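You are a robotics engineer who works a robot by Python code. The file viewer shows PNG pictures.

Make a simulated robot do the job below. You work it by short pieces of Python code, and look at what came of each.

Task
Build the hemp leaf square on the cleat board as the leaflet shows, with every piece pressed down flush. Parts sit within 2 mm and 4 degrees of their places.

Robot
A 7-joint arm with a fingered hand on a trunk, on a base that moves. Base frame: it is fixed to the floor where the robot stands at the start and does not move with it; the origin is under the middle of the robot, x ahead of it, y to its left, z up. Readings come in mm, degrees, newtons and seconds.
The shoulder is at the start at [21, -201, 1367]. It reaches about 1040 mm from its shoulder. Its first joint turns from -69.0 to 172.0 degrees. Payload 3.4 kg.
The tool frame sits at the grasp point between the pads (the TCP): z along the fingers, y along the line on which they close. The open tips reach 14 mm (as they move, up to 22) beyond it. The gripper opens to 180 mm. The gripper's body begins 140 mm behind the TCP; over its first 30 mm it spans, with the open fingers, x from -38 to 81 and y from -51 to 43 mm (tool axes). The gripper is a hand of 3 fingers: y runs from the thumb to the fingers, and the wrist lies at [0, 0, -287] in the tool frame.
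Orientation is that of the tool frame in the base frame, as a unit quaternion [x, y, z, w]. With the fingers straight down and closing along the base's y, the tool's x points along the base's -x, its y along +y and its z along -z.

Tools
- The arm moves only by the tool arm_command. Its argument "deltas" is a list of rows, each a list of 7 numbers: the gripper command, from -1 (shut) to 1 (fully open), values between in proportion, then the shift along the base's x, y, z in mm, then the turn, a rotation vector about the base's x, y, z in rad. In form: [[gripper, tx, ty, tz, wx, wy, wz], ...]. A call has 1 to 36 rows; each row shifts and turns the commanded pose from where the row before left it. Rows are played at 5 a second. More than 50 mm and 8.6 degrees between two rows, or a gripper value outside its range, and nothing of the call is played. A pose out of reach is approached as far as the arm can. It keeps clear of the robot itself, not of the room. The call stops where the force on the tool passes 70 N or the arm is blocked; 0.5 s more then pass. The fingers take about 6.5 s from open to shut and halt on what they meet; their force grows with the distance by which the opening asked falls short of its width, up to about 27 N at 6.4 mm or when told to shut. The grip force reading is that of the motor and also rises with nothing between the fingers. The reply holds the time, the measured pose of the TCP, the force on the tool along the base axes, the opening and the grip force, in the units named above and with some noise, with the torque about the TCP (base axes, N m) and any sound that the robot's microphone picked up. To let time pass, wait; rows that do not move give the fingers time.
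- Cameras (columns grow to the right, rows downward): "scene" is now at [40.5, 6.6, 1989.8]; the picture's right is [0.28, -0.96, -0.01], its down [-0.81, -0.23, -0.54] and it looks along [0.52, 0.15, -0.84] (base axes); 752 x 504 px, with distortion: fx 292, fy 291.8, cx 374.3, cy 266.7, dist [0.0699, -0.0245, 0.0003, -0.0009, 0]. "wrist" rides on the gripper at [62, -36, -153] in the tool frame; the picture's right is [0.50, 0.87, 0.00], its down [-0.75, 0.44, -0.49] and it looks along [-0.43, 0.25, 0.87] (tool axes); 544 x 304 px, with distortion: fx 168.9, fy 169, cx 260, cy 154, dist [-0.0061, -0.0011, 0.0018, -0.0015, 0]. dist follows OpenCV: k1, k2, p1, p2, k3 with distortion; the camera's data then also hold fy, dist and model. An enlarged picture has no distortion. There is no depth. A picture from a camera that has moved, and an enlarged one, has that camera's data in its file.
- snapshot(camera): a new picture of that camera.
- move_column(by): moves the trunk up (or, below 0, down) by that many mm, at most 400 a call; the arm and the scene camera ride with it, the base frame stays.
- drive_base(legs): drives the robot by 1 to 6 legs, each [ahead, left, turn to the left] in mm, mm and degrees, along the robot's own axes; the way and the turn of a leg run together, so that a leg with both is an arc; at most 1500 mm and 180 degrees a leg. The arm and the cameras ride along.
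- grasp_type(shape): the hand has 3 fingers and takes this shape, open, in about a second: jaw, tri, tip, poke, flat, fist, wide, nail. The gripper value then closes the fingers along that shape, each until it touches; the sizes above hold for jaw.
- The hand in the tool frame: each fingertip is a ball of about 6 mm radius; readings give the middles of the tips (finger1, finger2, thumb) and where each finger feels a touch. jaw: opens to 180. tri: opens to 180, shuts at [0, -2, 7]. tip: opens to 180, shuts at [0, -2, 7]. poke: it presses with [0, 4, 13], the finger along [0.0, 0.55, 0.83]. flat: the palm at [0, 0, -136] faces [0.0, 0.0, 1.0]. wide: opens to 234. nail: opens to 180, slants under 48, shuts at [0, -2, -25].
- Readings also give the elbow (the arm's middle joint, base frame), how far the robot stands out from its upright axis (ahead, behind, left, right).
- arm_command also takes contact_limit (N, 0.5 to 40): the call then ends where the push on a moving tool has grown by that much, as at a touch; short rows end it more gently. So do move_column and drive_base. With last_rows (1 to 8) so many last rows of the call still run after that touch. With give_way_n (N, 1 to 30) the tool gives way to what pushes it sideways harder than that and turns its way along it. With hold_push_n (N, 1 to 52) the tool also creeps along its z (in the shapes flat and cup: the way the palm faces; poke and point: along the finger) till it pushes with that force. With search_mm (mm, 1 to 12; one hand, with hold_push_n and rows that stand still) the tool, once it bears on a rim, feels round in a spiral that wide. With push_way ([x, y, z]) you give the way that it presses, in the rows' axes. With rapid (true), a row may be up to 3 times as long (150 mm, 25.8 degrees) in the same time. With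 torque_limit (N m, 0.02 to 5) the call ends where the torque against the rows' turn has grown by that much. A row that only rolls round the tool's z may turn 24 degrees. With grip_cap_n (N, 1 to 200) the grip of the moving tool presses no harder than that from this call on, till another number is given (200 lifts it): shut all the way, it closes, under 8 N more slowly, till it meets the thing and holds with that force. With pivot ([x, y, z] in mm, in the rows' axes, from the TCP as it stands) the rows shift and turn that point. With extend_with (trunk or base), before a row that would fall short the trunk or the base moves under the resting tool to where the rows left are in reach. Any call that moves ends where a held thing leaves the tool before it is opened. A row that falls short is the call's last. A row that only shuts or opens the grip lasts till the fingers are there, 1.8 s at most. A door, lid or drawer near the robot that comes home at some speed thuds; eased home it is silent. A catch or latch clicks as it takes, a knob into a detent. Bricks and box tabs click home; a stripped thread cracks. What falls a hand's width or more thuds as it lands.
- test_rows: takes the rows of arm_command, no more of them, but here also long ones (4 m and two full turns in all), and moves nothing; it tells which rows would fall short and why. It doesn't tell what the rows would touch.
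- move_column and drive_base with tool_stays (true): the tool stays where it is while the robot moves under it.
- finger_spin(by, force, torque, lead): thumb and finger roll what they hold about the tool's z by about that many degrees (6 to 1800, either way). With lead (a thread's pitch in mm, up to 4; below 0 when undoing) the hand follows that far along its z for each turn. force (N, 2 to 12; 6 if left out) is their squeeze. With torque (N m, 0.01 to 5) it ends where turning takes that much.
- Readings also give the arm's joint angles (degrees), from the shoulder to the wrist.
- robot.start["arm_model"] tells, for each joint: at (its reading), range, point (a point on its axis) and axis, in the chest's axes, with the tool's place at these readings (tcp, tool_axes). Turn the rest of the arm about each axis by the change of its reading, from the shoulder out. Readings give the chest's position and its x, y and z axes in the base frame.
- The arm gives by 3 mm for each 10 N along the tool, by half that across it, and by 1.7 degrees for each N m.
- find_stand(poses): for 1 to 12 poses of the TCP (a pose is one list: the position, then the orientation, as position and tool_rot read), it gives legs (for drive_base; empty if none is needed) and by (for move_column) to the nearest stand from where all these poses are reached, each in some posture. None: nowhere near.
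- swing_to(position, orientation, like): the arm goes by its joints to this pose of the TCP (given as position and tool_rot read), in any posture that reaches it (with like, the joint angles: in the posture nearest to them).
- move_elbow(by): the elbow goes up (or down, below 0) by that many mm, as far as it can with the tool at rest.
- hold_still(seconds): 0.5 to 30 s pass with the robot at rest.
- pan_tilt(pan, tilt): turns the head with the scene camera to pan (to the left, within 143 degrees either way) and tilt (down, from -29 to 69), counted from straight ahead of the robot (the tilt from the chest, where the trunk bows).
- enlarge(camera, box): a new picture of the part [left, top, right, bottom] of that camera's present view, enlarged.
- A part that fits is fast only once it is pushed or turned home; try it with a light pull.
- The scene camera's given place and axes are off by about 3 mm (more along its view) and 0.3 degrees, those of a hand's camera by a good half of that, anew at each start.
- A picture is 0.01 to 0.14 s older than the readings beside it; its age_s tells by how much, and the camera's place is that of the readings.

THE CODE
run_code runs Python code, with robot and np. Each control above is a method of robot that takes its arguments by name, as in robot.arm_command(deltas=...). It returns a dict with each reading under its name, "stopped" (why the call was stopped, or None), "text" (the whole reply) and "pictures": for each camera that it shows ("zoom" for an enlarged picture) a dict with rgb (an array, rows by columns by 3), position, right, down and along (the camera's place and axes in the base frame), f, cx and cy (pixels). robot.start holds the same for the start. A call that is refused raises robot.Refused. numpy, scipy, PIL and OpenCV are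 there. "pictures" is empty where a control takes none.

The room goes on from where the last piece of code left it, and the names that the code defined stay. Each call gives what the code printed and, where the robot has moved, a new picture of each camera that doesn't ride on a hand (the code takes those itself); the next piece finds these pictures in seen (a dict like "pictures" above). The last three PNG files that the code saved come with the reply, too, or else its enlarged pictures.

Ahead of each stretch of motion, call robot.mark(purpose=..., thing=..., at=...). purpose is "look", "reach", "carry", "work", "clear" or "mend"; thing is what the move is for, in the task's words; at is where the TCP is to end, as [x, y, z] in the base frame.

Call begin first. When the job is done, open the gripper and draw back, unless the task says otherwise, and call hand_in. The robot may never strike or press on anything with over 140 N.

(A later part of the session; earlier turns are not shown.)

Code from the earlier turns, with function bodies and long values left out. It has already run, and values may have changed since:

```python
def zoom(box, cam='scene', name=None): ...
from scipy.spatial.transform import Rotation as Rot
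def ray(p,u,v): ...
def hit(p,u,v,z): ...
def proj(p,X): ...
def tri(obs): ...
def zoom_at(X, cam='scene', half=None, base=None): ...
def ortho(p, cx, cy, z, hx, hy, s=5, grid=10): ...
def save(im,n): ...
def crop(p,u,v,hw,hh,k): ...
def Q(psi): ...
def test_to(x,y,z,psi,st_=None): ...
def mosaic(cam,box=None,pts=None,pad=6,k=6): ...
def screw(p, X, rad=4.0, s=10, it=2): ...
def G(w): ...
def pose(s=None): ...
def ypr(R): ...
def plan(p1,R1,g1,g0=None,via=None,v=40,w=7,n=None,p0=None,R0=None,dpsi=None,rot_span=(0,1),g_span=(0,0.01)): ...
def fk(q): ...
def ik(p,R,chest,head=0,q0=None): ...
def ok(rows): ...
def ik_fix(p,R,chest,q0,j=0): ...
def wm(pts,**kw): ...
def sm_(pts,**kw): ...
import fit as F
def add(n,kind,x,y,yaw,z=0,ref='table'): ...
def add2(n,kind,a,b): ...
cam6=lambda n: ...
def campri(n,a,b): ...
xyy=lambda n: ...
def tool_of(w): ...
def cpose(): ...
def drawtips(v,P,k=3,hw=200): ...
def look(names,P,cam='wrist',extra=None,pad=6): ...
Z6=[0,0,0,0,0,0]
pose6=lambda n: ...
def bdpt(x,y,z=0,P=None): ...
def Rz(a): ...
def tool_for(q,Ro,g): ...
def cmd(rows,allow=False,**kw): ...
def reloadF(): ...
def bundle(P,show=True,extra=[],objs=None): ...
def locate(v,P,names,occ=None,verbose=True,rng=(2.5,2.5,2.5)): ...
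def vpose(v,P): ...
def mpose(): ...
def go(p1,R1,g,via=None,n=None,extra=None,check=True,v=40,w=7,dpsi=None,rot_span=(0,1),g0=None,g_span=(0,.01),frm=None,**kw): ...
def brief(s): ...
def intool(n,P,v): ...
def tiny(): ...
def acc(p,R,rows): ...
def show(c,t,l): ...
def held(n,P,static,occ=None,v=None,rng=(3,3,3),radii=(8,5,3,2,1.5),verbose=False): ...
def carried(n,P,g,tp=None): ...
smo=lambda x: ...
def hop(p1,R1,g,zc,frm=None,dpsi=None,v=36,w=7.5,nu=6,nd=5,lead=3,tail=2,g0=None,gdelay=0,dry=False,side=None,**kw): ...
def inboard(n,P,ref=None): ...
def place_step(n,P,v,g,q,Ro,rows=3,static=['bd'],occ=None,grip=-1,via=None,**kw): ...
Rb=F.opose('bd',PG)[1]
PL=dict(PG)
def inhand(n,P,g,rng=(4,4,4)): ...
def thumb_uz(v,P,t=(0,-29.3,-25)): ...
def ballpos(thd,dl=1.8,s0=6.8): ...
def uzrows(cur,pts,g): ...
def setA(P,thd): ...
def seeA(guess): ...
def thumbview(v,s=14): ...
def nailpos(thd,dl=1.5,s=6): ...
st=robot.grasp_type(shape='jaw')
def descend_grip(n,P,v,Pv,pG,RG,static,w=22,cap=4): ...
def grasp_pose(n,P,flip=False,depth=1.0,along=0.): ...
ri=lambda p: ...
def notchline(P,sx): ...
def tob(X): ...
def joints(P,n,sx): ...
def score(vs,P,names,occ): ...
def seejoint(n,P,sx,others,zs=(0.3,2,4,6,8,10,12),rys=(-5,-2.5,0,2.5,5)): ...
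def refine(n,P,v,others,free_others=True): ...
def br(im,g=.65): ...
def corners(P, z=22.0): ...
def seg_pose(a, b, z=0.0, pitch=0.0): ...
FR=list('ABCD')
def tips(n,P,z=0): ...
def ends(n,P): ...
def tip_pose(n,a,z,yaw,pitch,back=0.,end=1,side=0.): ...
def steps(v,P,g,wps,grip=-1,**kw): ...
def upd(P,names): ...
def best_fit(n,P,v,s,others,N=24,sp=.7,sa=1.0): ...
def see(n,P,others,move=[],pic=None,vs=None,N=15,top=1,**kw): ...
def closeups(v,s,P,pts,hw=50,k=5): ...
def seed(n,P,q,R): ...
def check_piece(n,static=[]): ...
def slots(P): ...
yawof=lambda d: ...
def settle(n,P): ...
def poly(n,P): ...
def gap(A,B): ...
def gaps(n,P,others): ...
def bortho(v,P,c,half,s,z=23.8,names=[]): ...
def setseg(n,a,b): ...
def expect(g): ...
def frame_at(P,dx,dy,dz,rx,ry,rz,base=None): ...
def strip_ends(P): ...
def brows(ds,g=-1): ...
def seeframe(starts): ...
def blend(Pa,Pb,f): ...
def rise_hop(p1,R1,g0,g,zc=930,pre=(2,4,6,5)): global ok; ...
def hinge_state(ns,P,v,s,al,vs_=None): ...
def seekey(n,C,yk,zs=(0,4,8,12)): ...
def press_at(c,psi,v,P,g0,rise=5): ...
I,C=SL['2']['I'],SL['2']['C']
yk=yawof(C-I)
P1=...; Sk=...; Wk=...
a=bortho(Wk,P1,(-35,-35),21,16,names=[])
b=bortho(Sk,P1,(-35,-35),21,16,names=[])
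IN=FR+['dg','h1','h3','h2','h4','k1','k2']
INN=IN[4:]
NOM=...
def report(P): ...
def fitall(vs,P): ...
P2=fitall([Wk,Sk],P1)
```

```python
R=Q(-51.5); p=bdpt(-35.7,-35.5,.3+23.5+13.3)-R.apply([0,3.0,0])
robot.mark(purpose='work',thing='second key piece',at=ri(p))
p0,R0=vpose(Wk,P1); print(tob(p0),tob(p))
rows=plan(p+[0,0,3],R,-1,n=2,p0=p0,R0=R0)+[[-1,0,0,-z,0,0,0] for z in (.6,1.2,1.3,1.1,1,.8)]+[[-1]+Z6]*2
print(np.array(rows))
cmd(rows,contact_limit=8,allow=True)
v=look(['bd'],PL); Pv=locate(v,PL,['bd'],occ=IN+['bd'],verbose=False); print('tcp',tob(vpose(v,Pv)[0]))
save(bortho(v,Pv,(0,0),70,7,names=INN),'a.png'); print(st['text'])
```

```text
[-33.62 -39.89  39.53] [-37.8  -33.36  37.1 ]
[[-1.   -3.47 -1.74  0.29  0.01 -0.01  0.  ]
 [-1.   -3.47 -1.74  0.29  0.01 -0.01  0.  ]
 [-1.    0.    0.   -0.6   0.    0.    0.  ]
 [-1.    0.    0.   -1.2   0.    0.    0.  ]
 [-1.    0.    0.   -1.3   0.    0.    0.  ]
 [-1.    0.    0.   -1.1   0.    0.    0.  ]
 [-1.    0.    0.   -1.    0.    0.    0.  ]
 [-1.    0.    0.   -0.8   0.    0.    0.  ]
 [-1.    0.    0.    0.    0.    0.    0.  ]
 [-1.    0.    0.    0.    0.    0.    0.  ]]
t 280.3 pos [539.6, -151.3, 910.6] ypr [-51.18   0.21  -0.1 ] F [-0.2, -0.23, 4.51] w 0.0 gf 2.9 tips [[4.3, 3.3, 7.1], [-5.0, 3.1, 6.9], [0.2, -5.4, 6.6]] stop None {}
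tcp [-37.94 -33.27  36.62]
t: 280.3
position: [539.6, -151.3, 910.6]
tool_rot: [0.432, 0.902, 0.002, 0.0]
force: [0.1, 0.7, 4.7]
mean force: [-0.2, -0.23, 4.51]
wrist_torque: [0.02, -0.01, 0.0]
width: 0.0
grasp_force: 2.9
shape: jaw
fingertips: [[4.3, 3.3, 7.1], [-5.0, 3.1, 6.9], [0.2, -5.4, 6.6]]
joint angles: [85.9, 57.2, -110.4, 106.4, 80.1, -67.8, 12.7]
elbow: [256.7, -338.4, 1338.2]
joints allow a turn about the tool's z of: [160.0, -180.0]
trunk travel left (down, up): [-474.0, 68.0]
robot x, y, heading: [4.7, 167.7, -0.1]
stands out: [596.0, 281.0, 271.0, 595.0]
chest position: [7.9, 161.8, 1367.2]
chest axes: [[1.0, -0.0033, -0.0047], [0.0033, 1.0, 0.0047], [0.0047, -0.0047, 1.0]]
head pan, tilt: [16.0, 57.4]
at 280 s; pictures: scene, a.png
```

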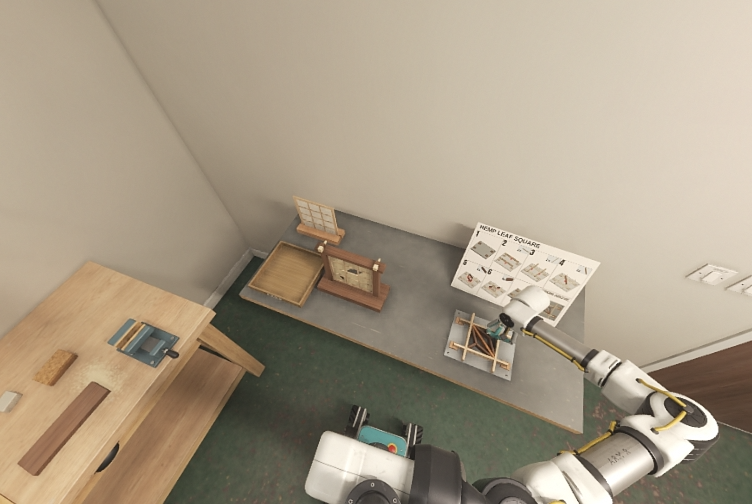

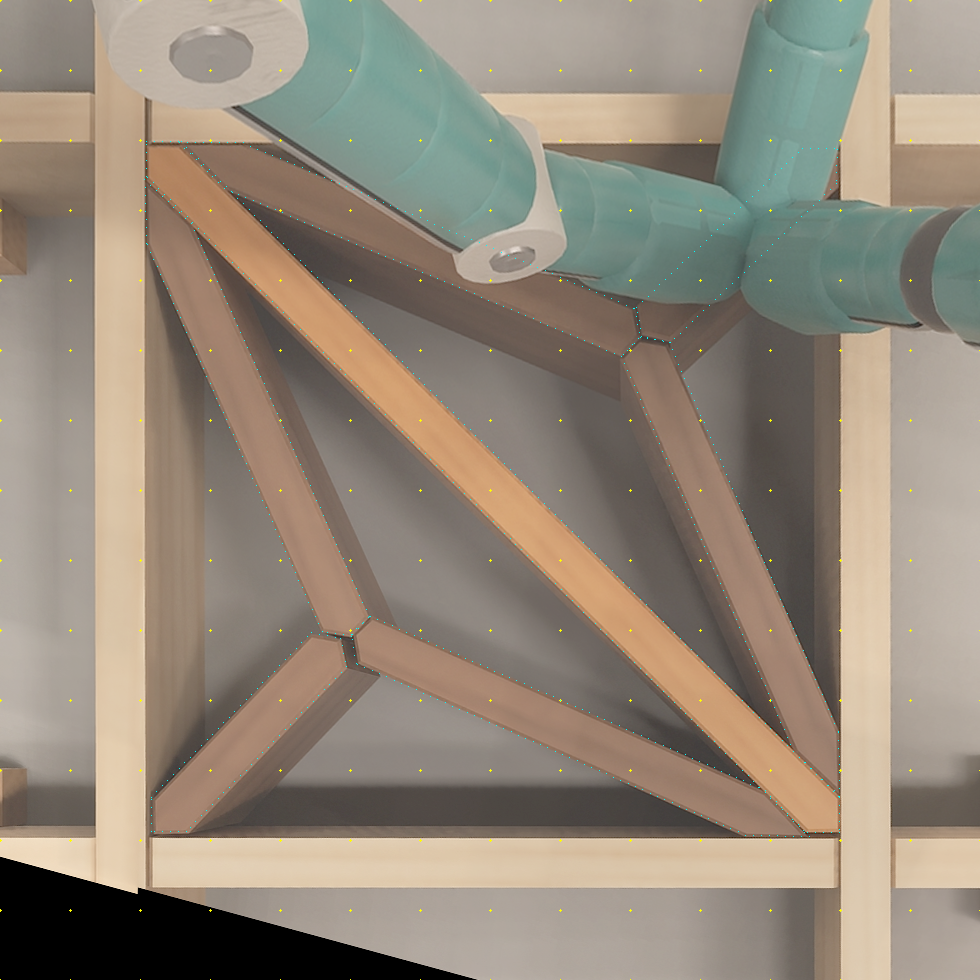

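```python
S1,B1=np.array([-45.5,49.45]),np.array([19.7,20.7]); u1=(B1-S1)/np.linalg.norm(B1-S1); M1=S1+30*u1
ax=Rb@np.r_[u1,0]; mid=np.array([2.25,-1.05,6.9])
for sgn in (1,-1):
    R=Rot.from_rotvec(ax*np.radians(5*sgn))*Q(-55)
    print(sgn,[(Rb.T@R.apply(np.array(t)-mid)).round(2) for t in st['fingertips']])
RH=max([Rot.from_rotvec(ax*np.radians(5*s_))*Q(-55) for s_ in (1,-1)],key=lambda R:R.apply(np.array([-5,3.1,6.9])-mid)[2])
pH=bdpt(M1[0],M1[1],.3+23.5+6.4)-RH.apply(mid); print(tob(pH))
robot.mark(purpose='mend',thing='near hinge piece',at=ri(pH+Rb@[1.5,0,0]))
hop(pH+[0,0,3.5],RH,-1,pH[2]+13,frm=vpose(v,Pv),nu=3,nd=3,lead=1,tail=1,v=26)
Wh=look(['bd'],PL); Ph=locate(Wh,PL,['bd'],occ=IN+['bd'],verbose=False); pp,RR=vpose(Wh,Ph); print('tcp',tob(pp),'mid',tob(pp+RR.apply(mid)),M1)
Sh=look(['bd'],PL,'scene'); Ph=locate(Sh,Ph,['bd'],occ=IN+['bd'],verbose=False)
save(bortho(Wh,Ph,(0,0),70,7,names=INN),'a.png'); save(bortho(Sh,Ph,(0,0),70,7,names=INN),'b.png')
```

```text
1 [array([ 4.41, -1.92, -0.2 ]), array([-2.74, -7.86, -0.73]), array([-4.41,  1.92,  0.3 ])]
-1 [array([ 4.39, -1.96, -0.2 ]), array([-2.74, -7.86,  0.73]), array([-4.39,  1.96,  0.3 ])]
[-18.81  35.64  37.29]
t 282.4 pos [470.0, -123.3, 911.5] ypr [-55.08  -2.37  -3.8 ] F [-0.6, 0.5, -0.2] w 0.0 gf 2.9 tips [[4.3, 3.3, 7.1], [-4.9, 4.4, 7.8], [0.2, -5.4, 6.6]] stop None {}
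  err [-2.4   1.57 -3.5 ] [ 0.16  0.46 -0.07] q [85.1, 62.9, -114.0, 123.9, 66.2, -68.8, 31.9]
tcp [-17.37  37.54  38.07] mid [-16.59  39.3   30.99] [-18.05  37.35]
at 282 s; pictures: scene, a.png, b.png
```

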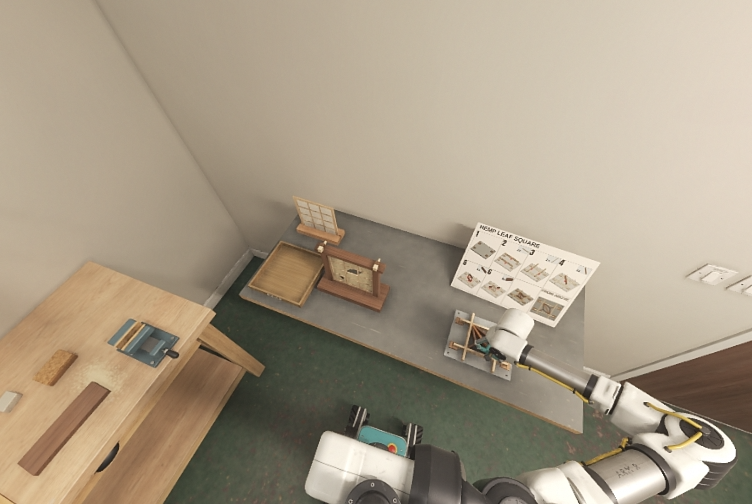

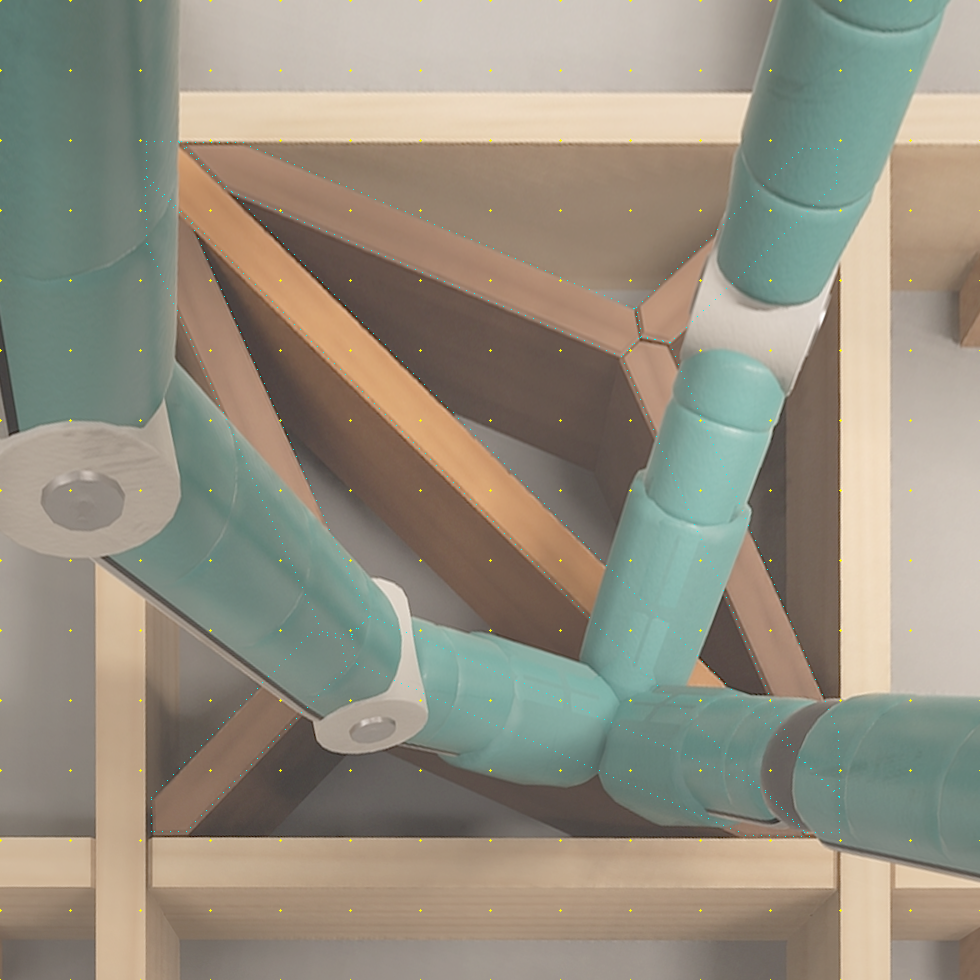

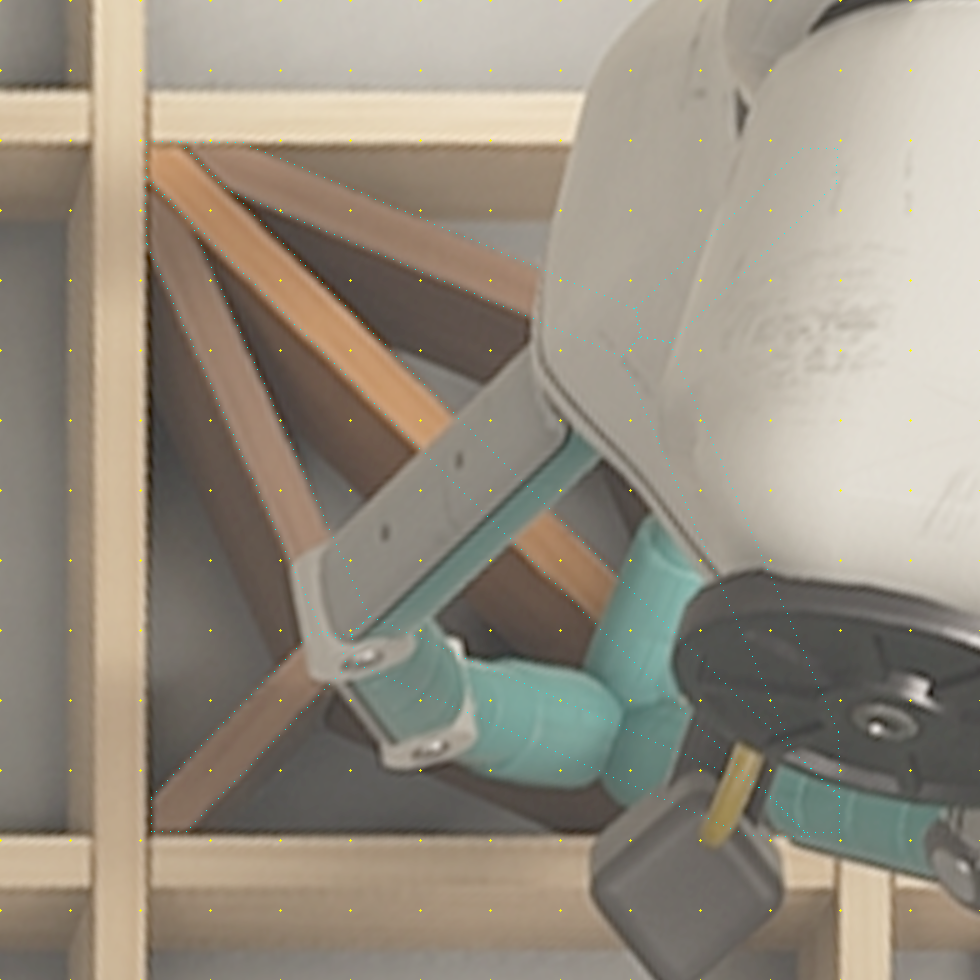

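```python
def peek():
    global Wh,Sh,Ph
    Wh=look(['bd'],PL); Ph=locate(Wh,PL,['bd'],occ=IN+['bd'],verbose=False); pp,RR=vpose(Wh,Ph); print('tcp',tob(pp),'mid',tob(pp+RR.apply(mid)))
    Sh=look(['bd'],PL,'scene'); Ph=locate(Sh,Ph,['bd'],occ=IN+['bd'],verbose=False)
    return np.hstack([bortho(Wh,Ph,(-34,42),18,20,names=INN),bortho(Sh,Ph,(22,22),18,20,names=INN)])
im0=np.hstack([bortho(Wh,Ph,(-34,42),18,20,names=INN),bortho(Sh,Ph,(22,22),18,20,names=INN)])
cmd(brows([(-.8,-1.1,.4),(-.6,-.8,0),(0,0,-.9),(0,0,-.9),(0,0,-.6),(0,0,0),(0,0,0)]),contact_limit=5,allow=True)
im1=peek(); save(np.vstack([im0,im1]),'a.png')
```

```text
t 284.1 pos [473.3, -125.0, 909.8] ypr [-55.08  -2.37  -3.8 ] F [0.03, 0.24, 2.03] w 0.0 gf 2.8 tips [[4.3, 3.3, 7.1], [-5.5, 3.0, 8.2], [0.2, -5.4, 6.6]] stop None {'touch': [[3.1, 0.4, 10.1], None, None]}
tcp [-19.03  35.15  36.72] mid [-18.25  36.91  29.64]
at 284 s; pictures: scene, a.png
```

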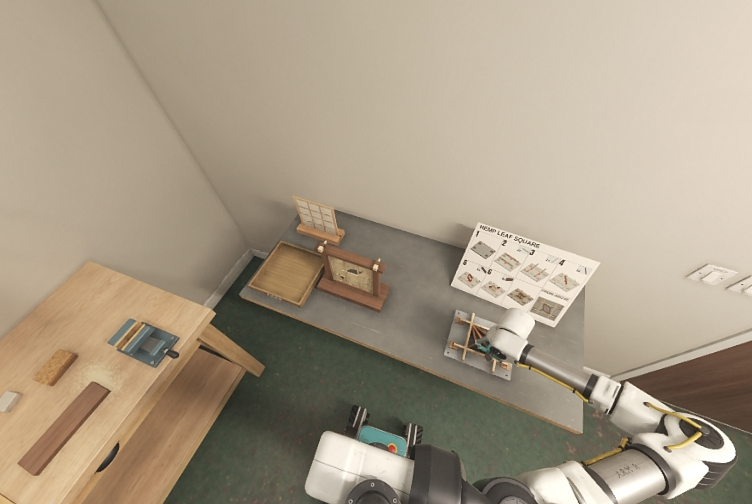

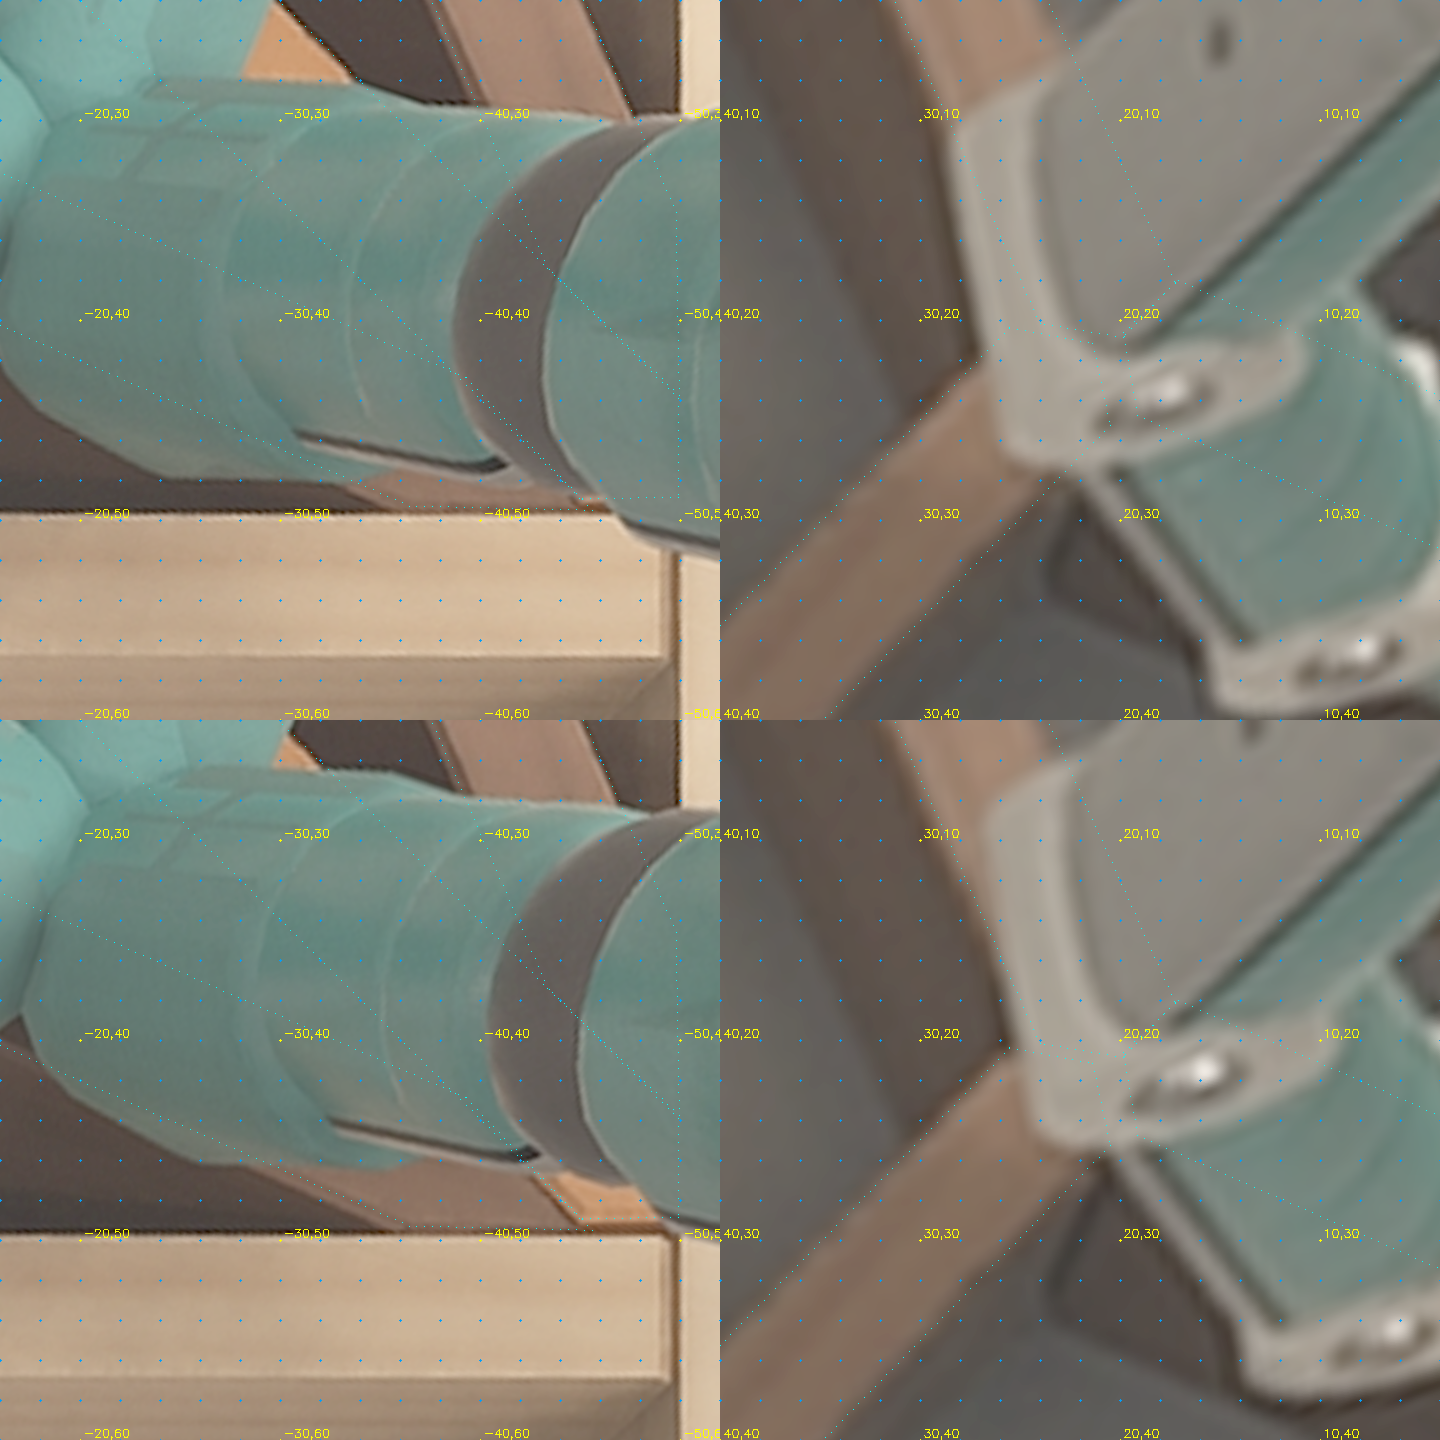

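```python
cmd(brows([(.5,-.1,0),(.6,-.05,0),(.6,0,0),(0,0,0),(0,0,0)]),contact_limit=5,allow=True)
im2=peek(); save(np.vstack([im1,im2]),'a.png'); save(bortho(Sh,Ph,(0,0),70,7,names=INN),'b.png')
```

```text
t 285.3 pos [473.2, -125.0, 910.6] ypr [-55.08  -2.37  -3.8 ] F [0.13, -0.11, 1.65] w 0.0 gf 3.5 tips [[5.3, 3.6, 6.3], [-5.3, 3.3, 7.8], [0.0, -4.4, 7.6]] stop None {}
tcp [-18.25  34.53  36.78] mid [-17.47  36.29  29.7 ]
at 285 s; pictures: scene, a.png, b.png
```

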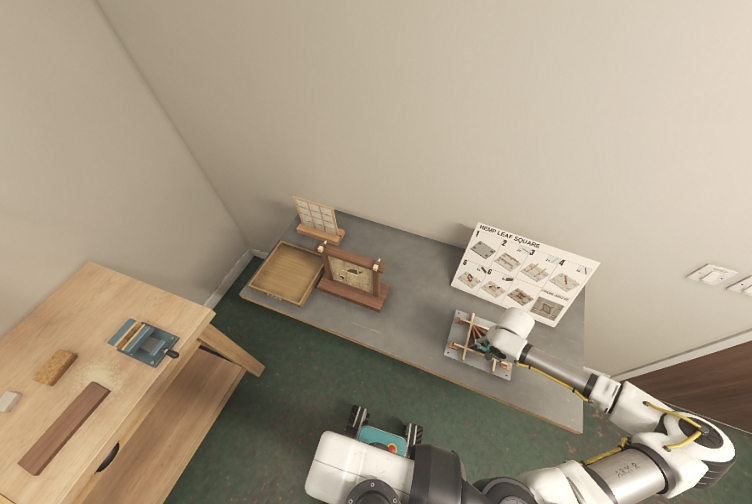

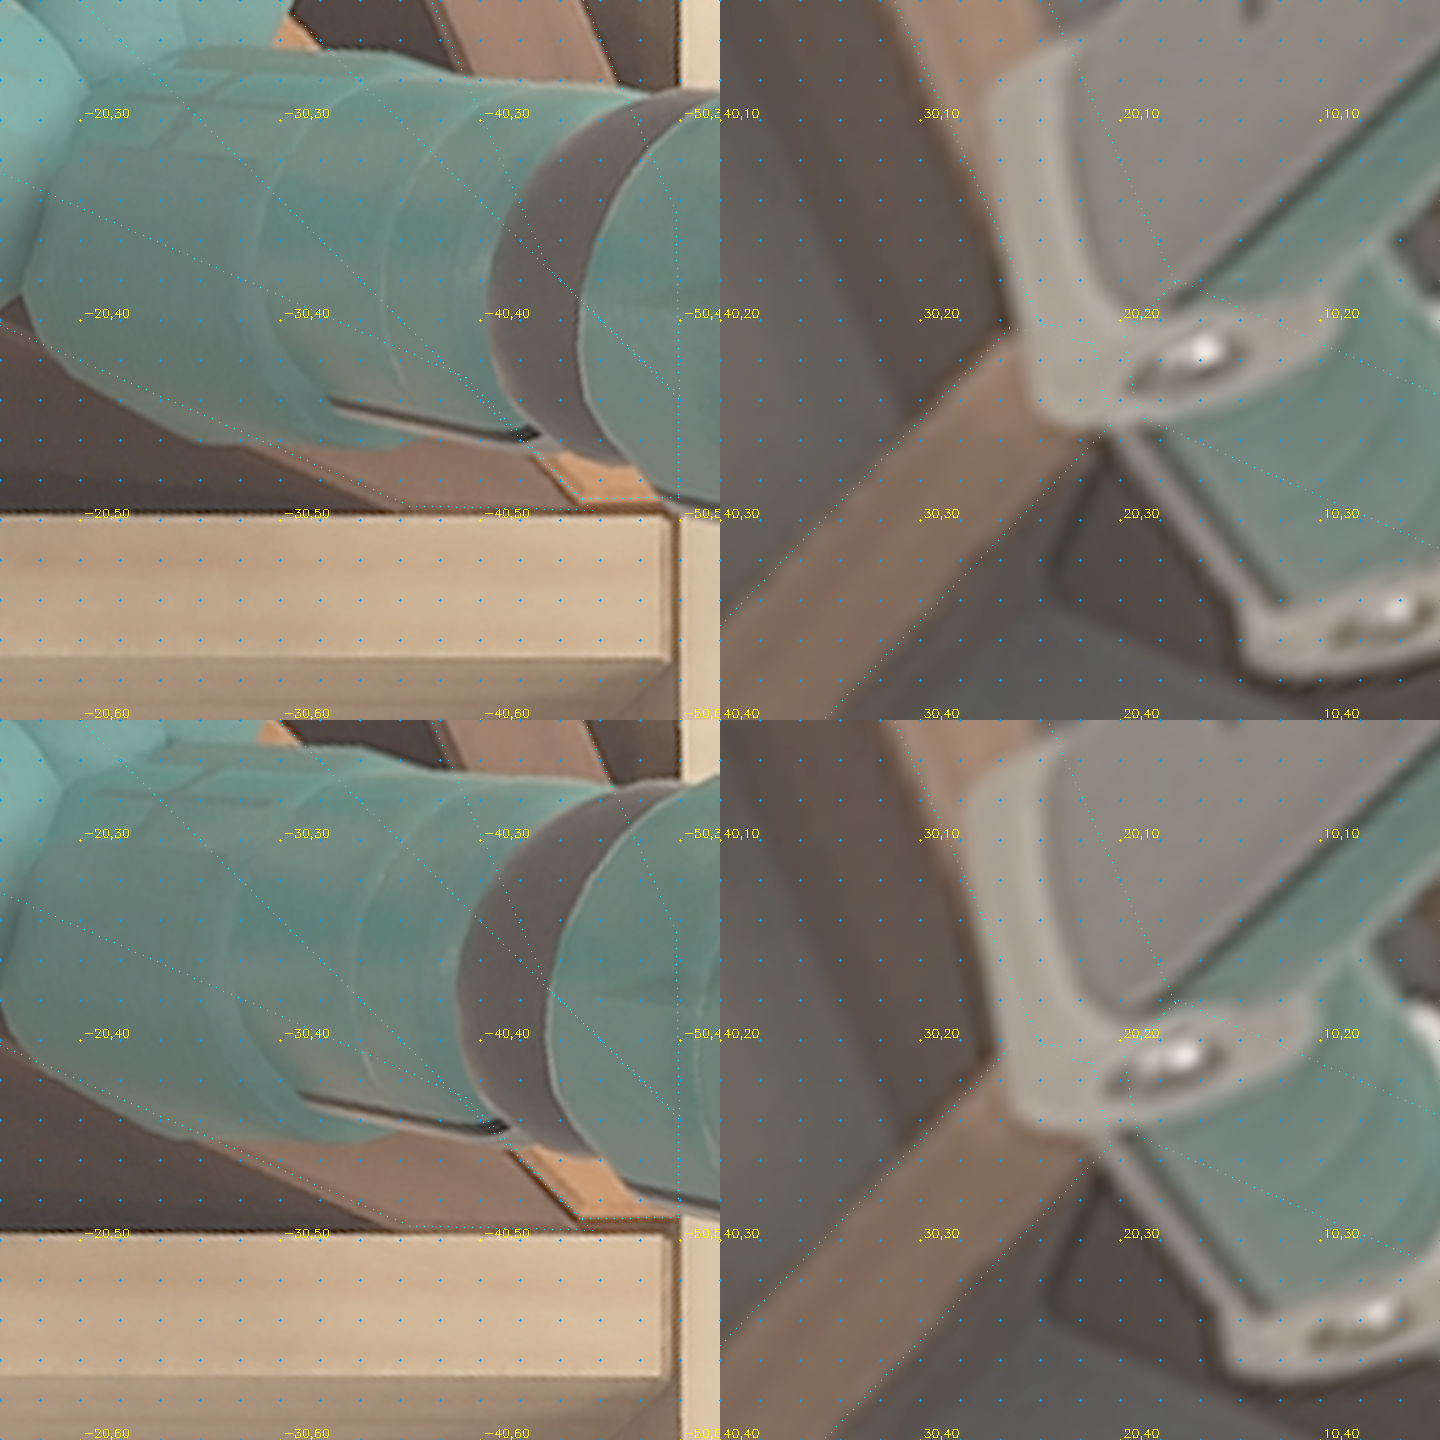

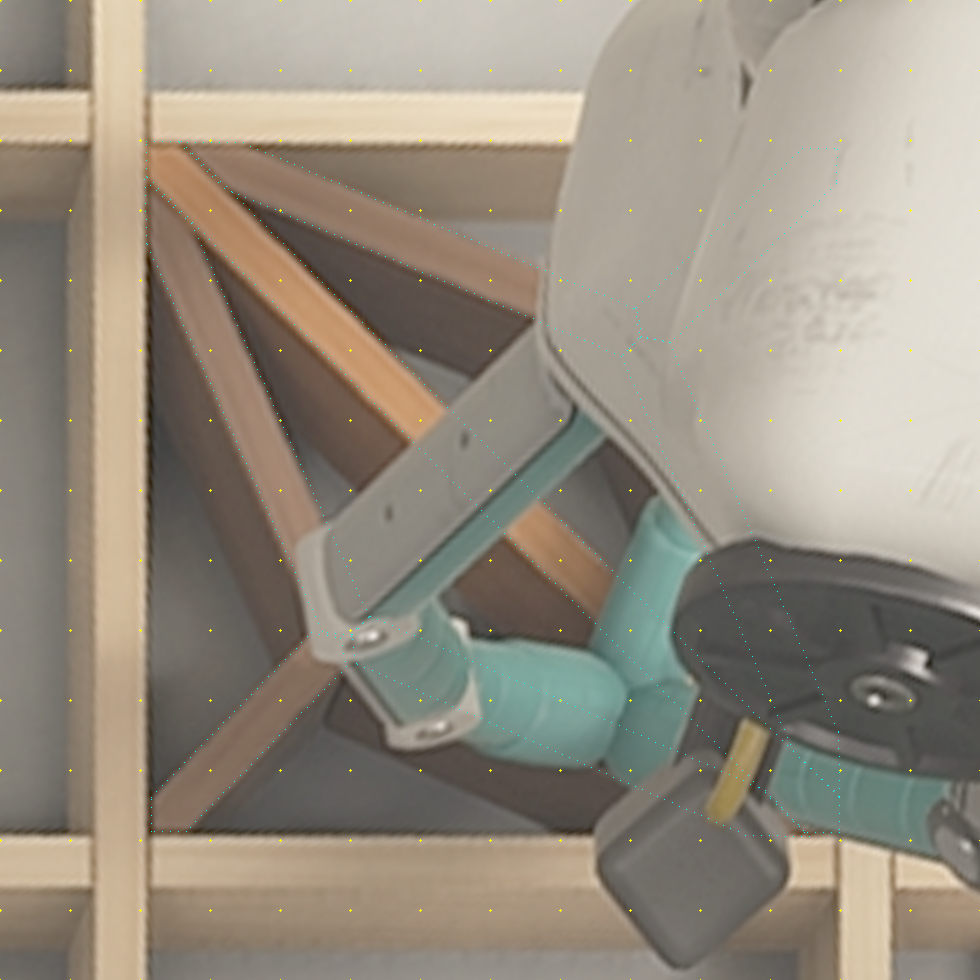

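```python
cmd(brows([(.5,.3,-.1),(.5,.3,-.05),(.5,.25,0),(0,0,0),(0,0,0)]),contact_limit=5,allow=True)
im3=peek(); save(np.vstack([im2,im3]),'a.png'); save(bortho(Sh,Ph,(0,0),70,7,names=INN),'b.png')
```

```text
t 286.5 pos [471.9, -123.6, 909.8] ypr [-55.08  -2.37  -3.8 ] F [-0.11, -0.29, 0.97] w 0.0 gf 3.8 tips [[5.3, 3.6, 6.3], [-5.3, 3.3, 7.8], [0.0, -4.4, 7.6]] stop None {}
tcp [-17.21  34.08  36.78] mid [-16.43  35.85  29.7 ]
at 287 s; pictures: scene, a.png, b.png
```

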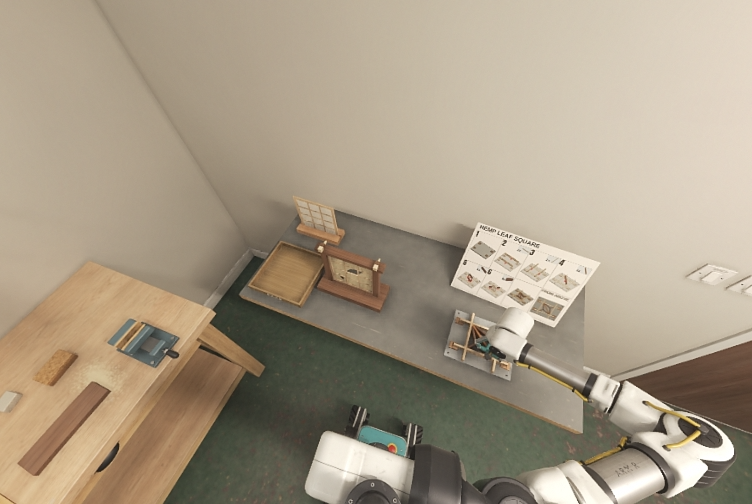

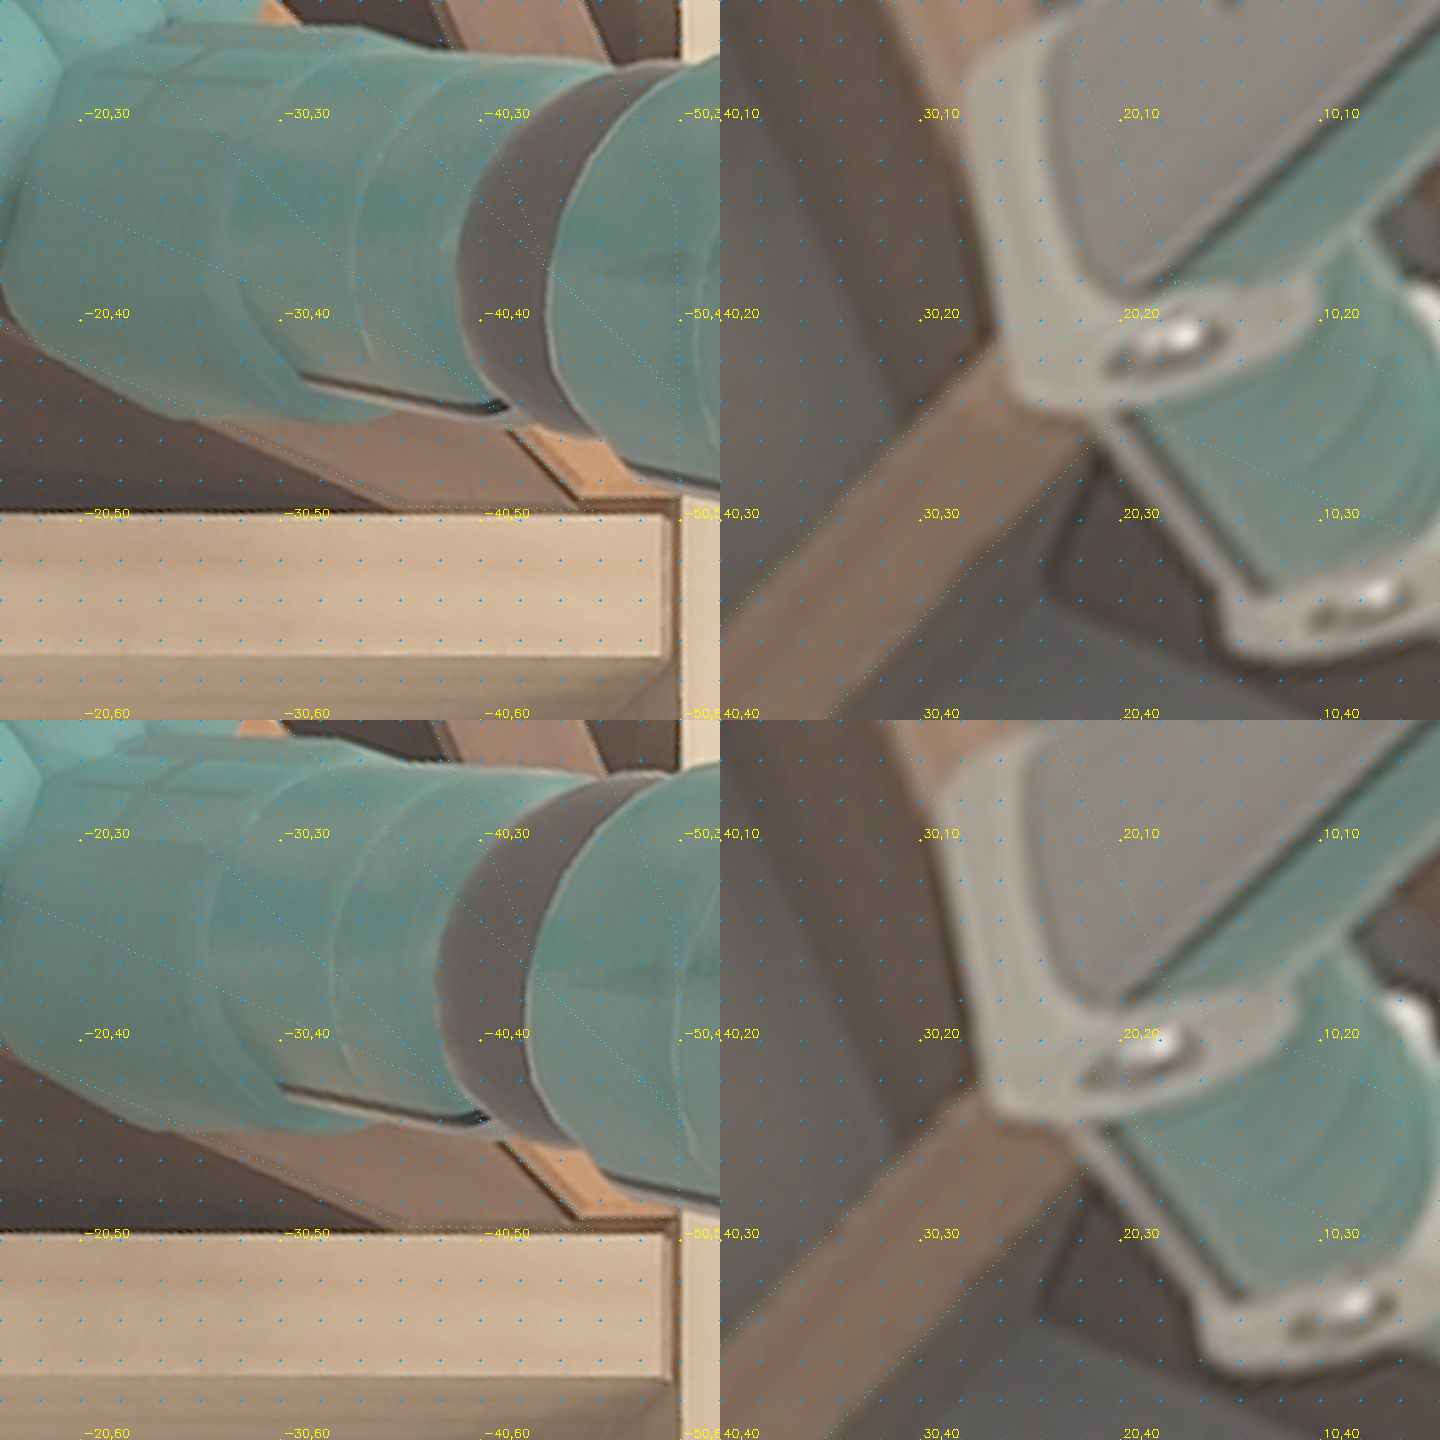

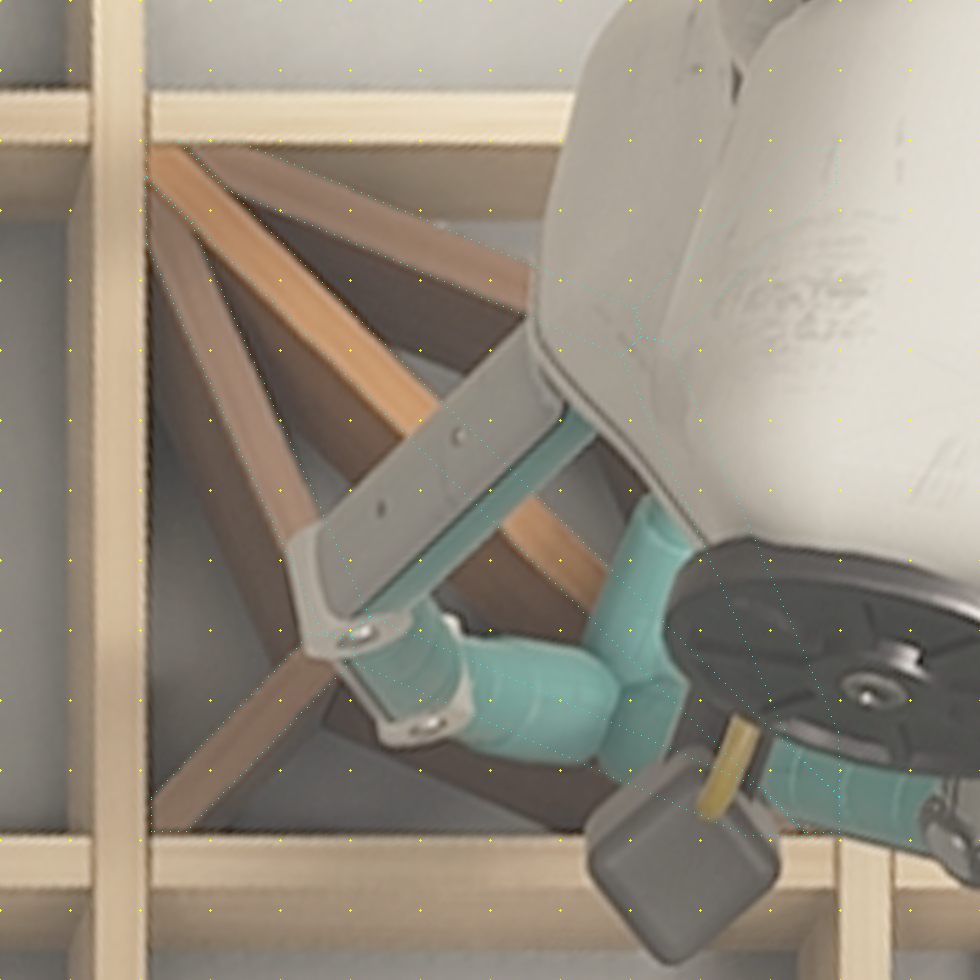

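```python
cmd(brows([(.2,.5,-.35),(.4,.7,-.1),(.4,.7,0),(0,0,0),(0,0,0)]),contact_limit=5,allow=True)
im4=peek(); save(np.vstack([im3,im4]),'a.png'); save(bortho(Sh,Ph,(0,0),70,7,names=INN),'b.png')
```

```text
t 287.7 pos [471.1, -121.5, 910.4] ypr [-55.08  -2.37  -3.8 ] F [0.23, 0.08, 0.59] w 0.0 gf 3.9 tips [[5.3, 3.6, 6.3], [-5.3, 3.3, 7.8], [0.0, -4.4, 7.6]] stop None {}
tcp [-15.88  36.45  36.73] mid [-15.09  38.22  29.66]
at 288 s; pictures: scene, a.png, b.png
```

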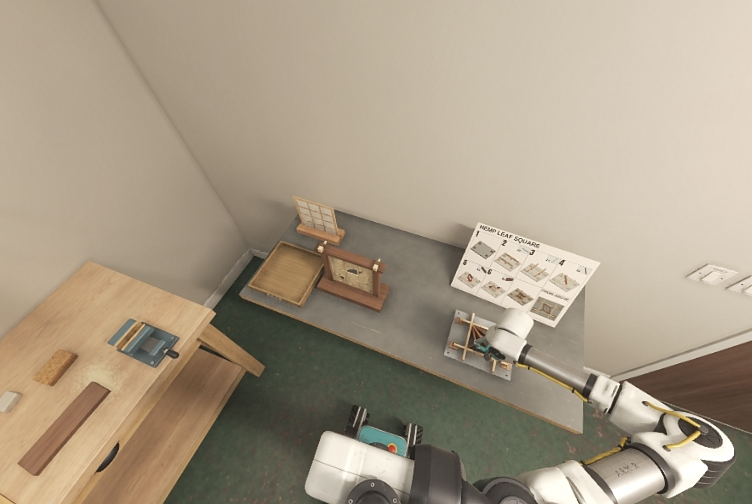

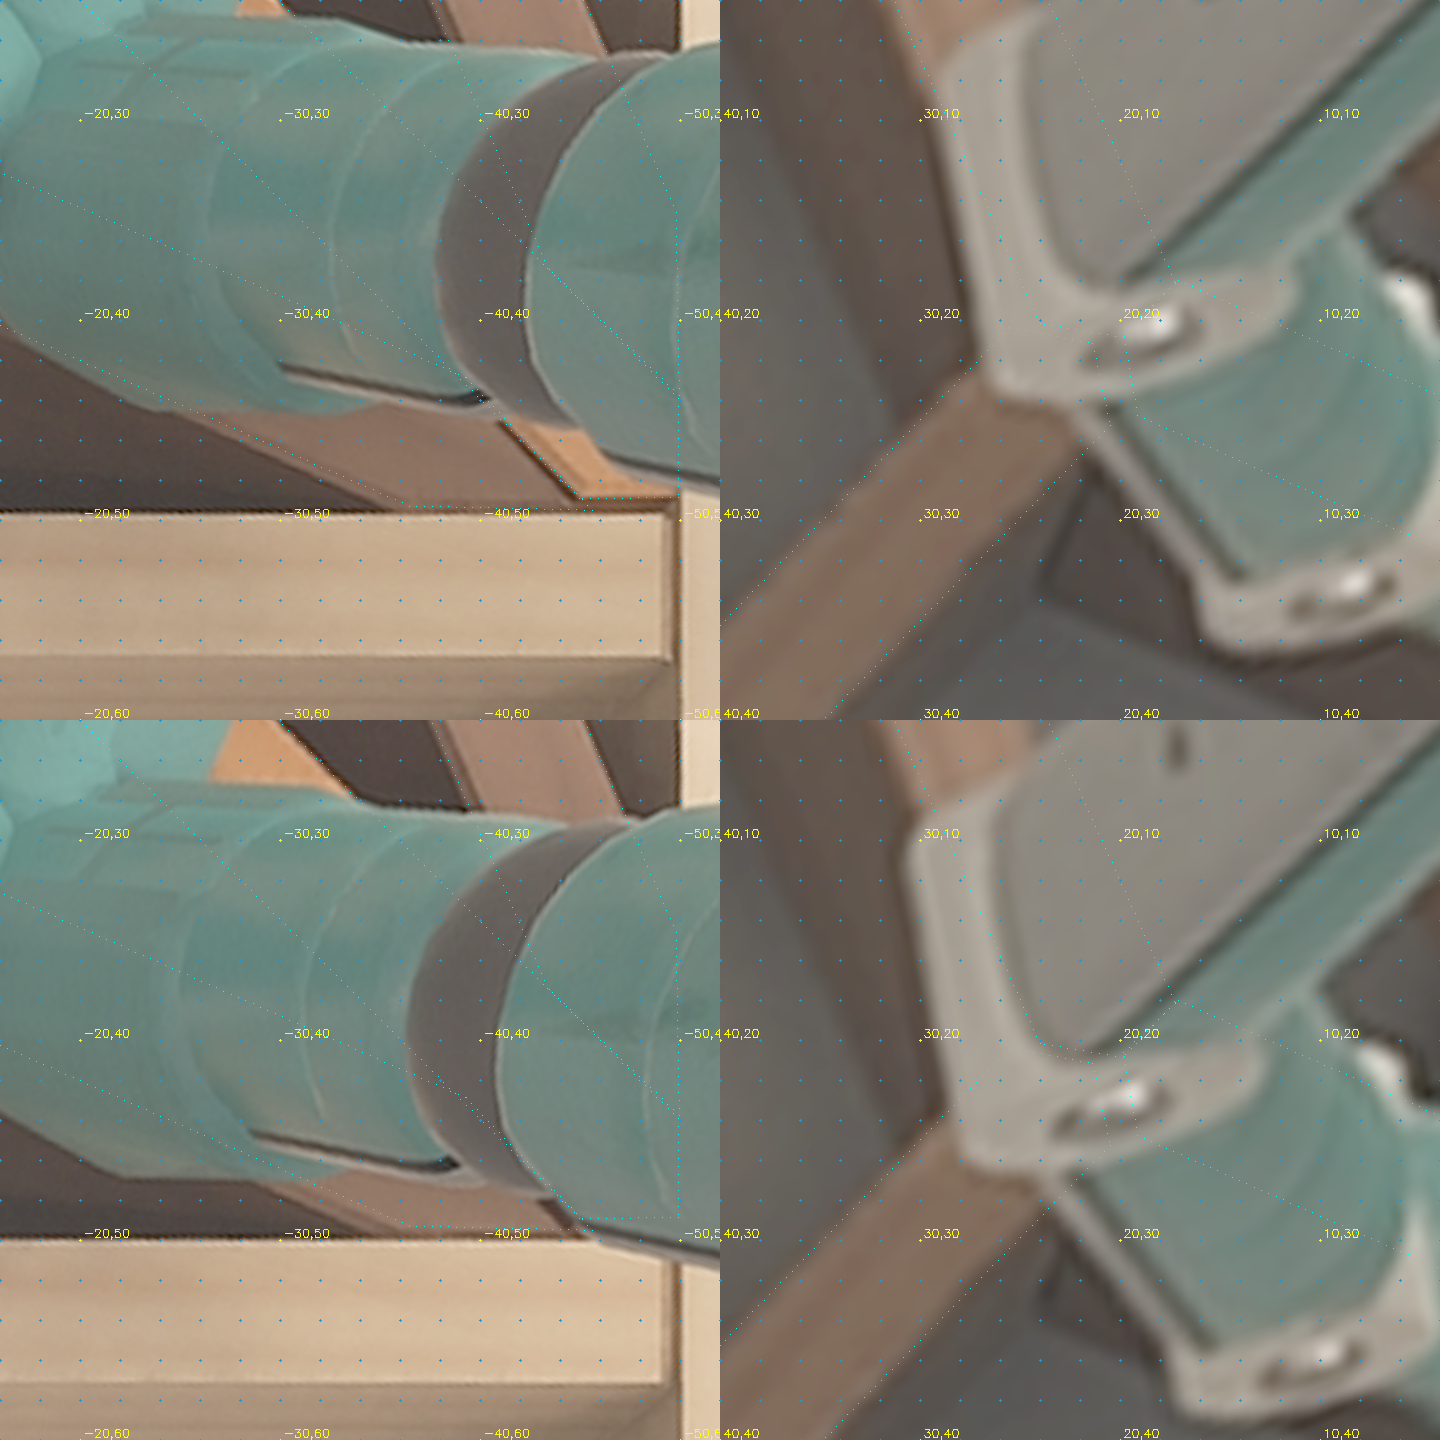

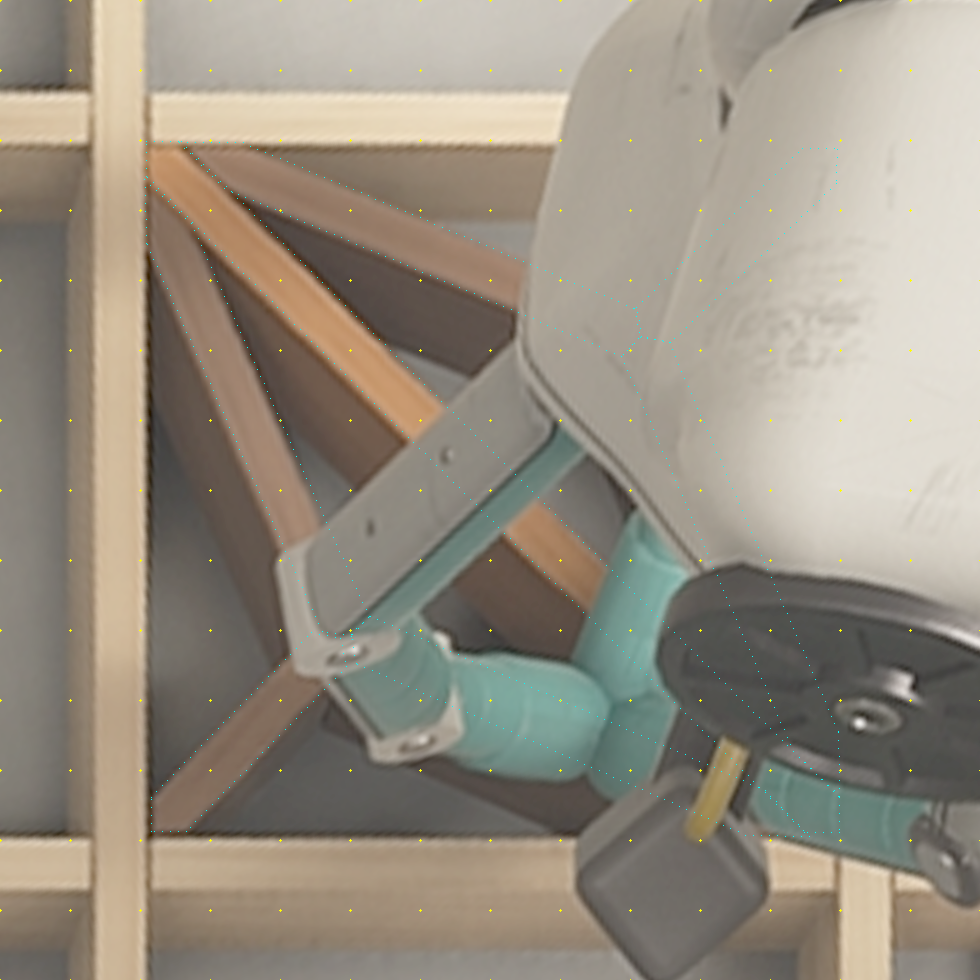

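```python
p_,R_=mpose(); robot.mark(purpose='clear',thing='near hinge piece',at=ri(p_+[0,0,42]))
cmd(brows([(0,0,2),(0,0,6),(0,0,12),(0,0,14),(0,0,8)]))
_=peek(); save(bortho(Wh,Ph,(0,0),70,7,names=INN),'a.png'); save(bortho(Sh,Ph,(0,0),70,7,names=INN),'b.png')
save(np.vstack([np.hstack([bortho(x,Ph,c,14,24,names=INN) for x in (Wh,Sh)]) for c in ((20,22),(-40,42))]),'c.png')
```

```text
t 289.4 pos [472.5, -121.3, 952.7] ypr [-55.08  -2.37  -3.8 ] F [0.4, -0.1, 0.1] w 0.0 gf 3.0 tips [[5.3, 3.6, 6.3], [-5.3, 3.3, 7.8], [0.0, -4.4, 7.6]] stop None {}
tcp [-16.35  36.11  78.45] mid [-15.56  37.87  71.37]
at 289 s; pictures: scene, a.png, b.png, c.png
```

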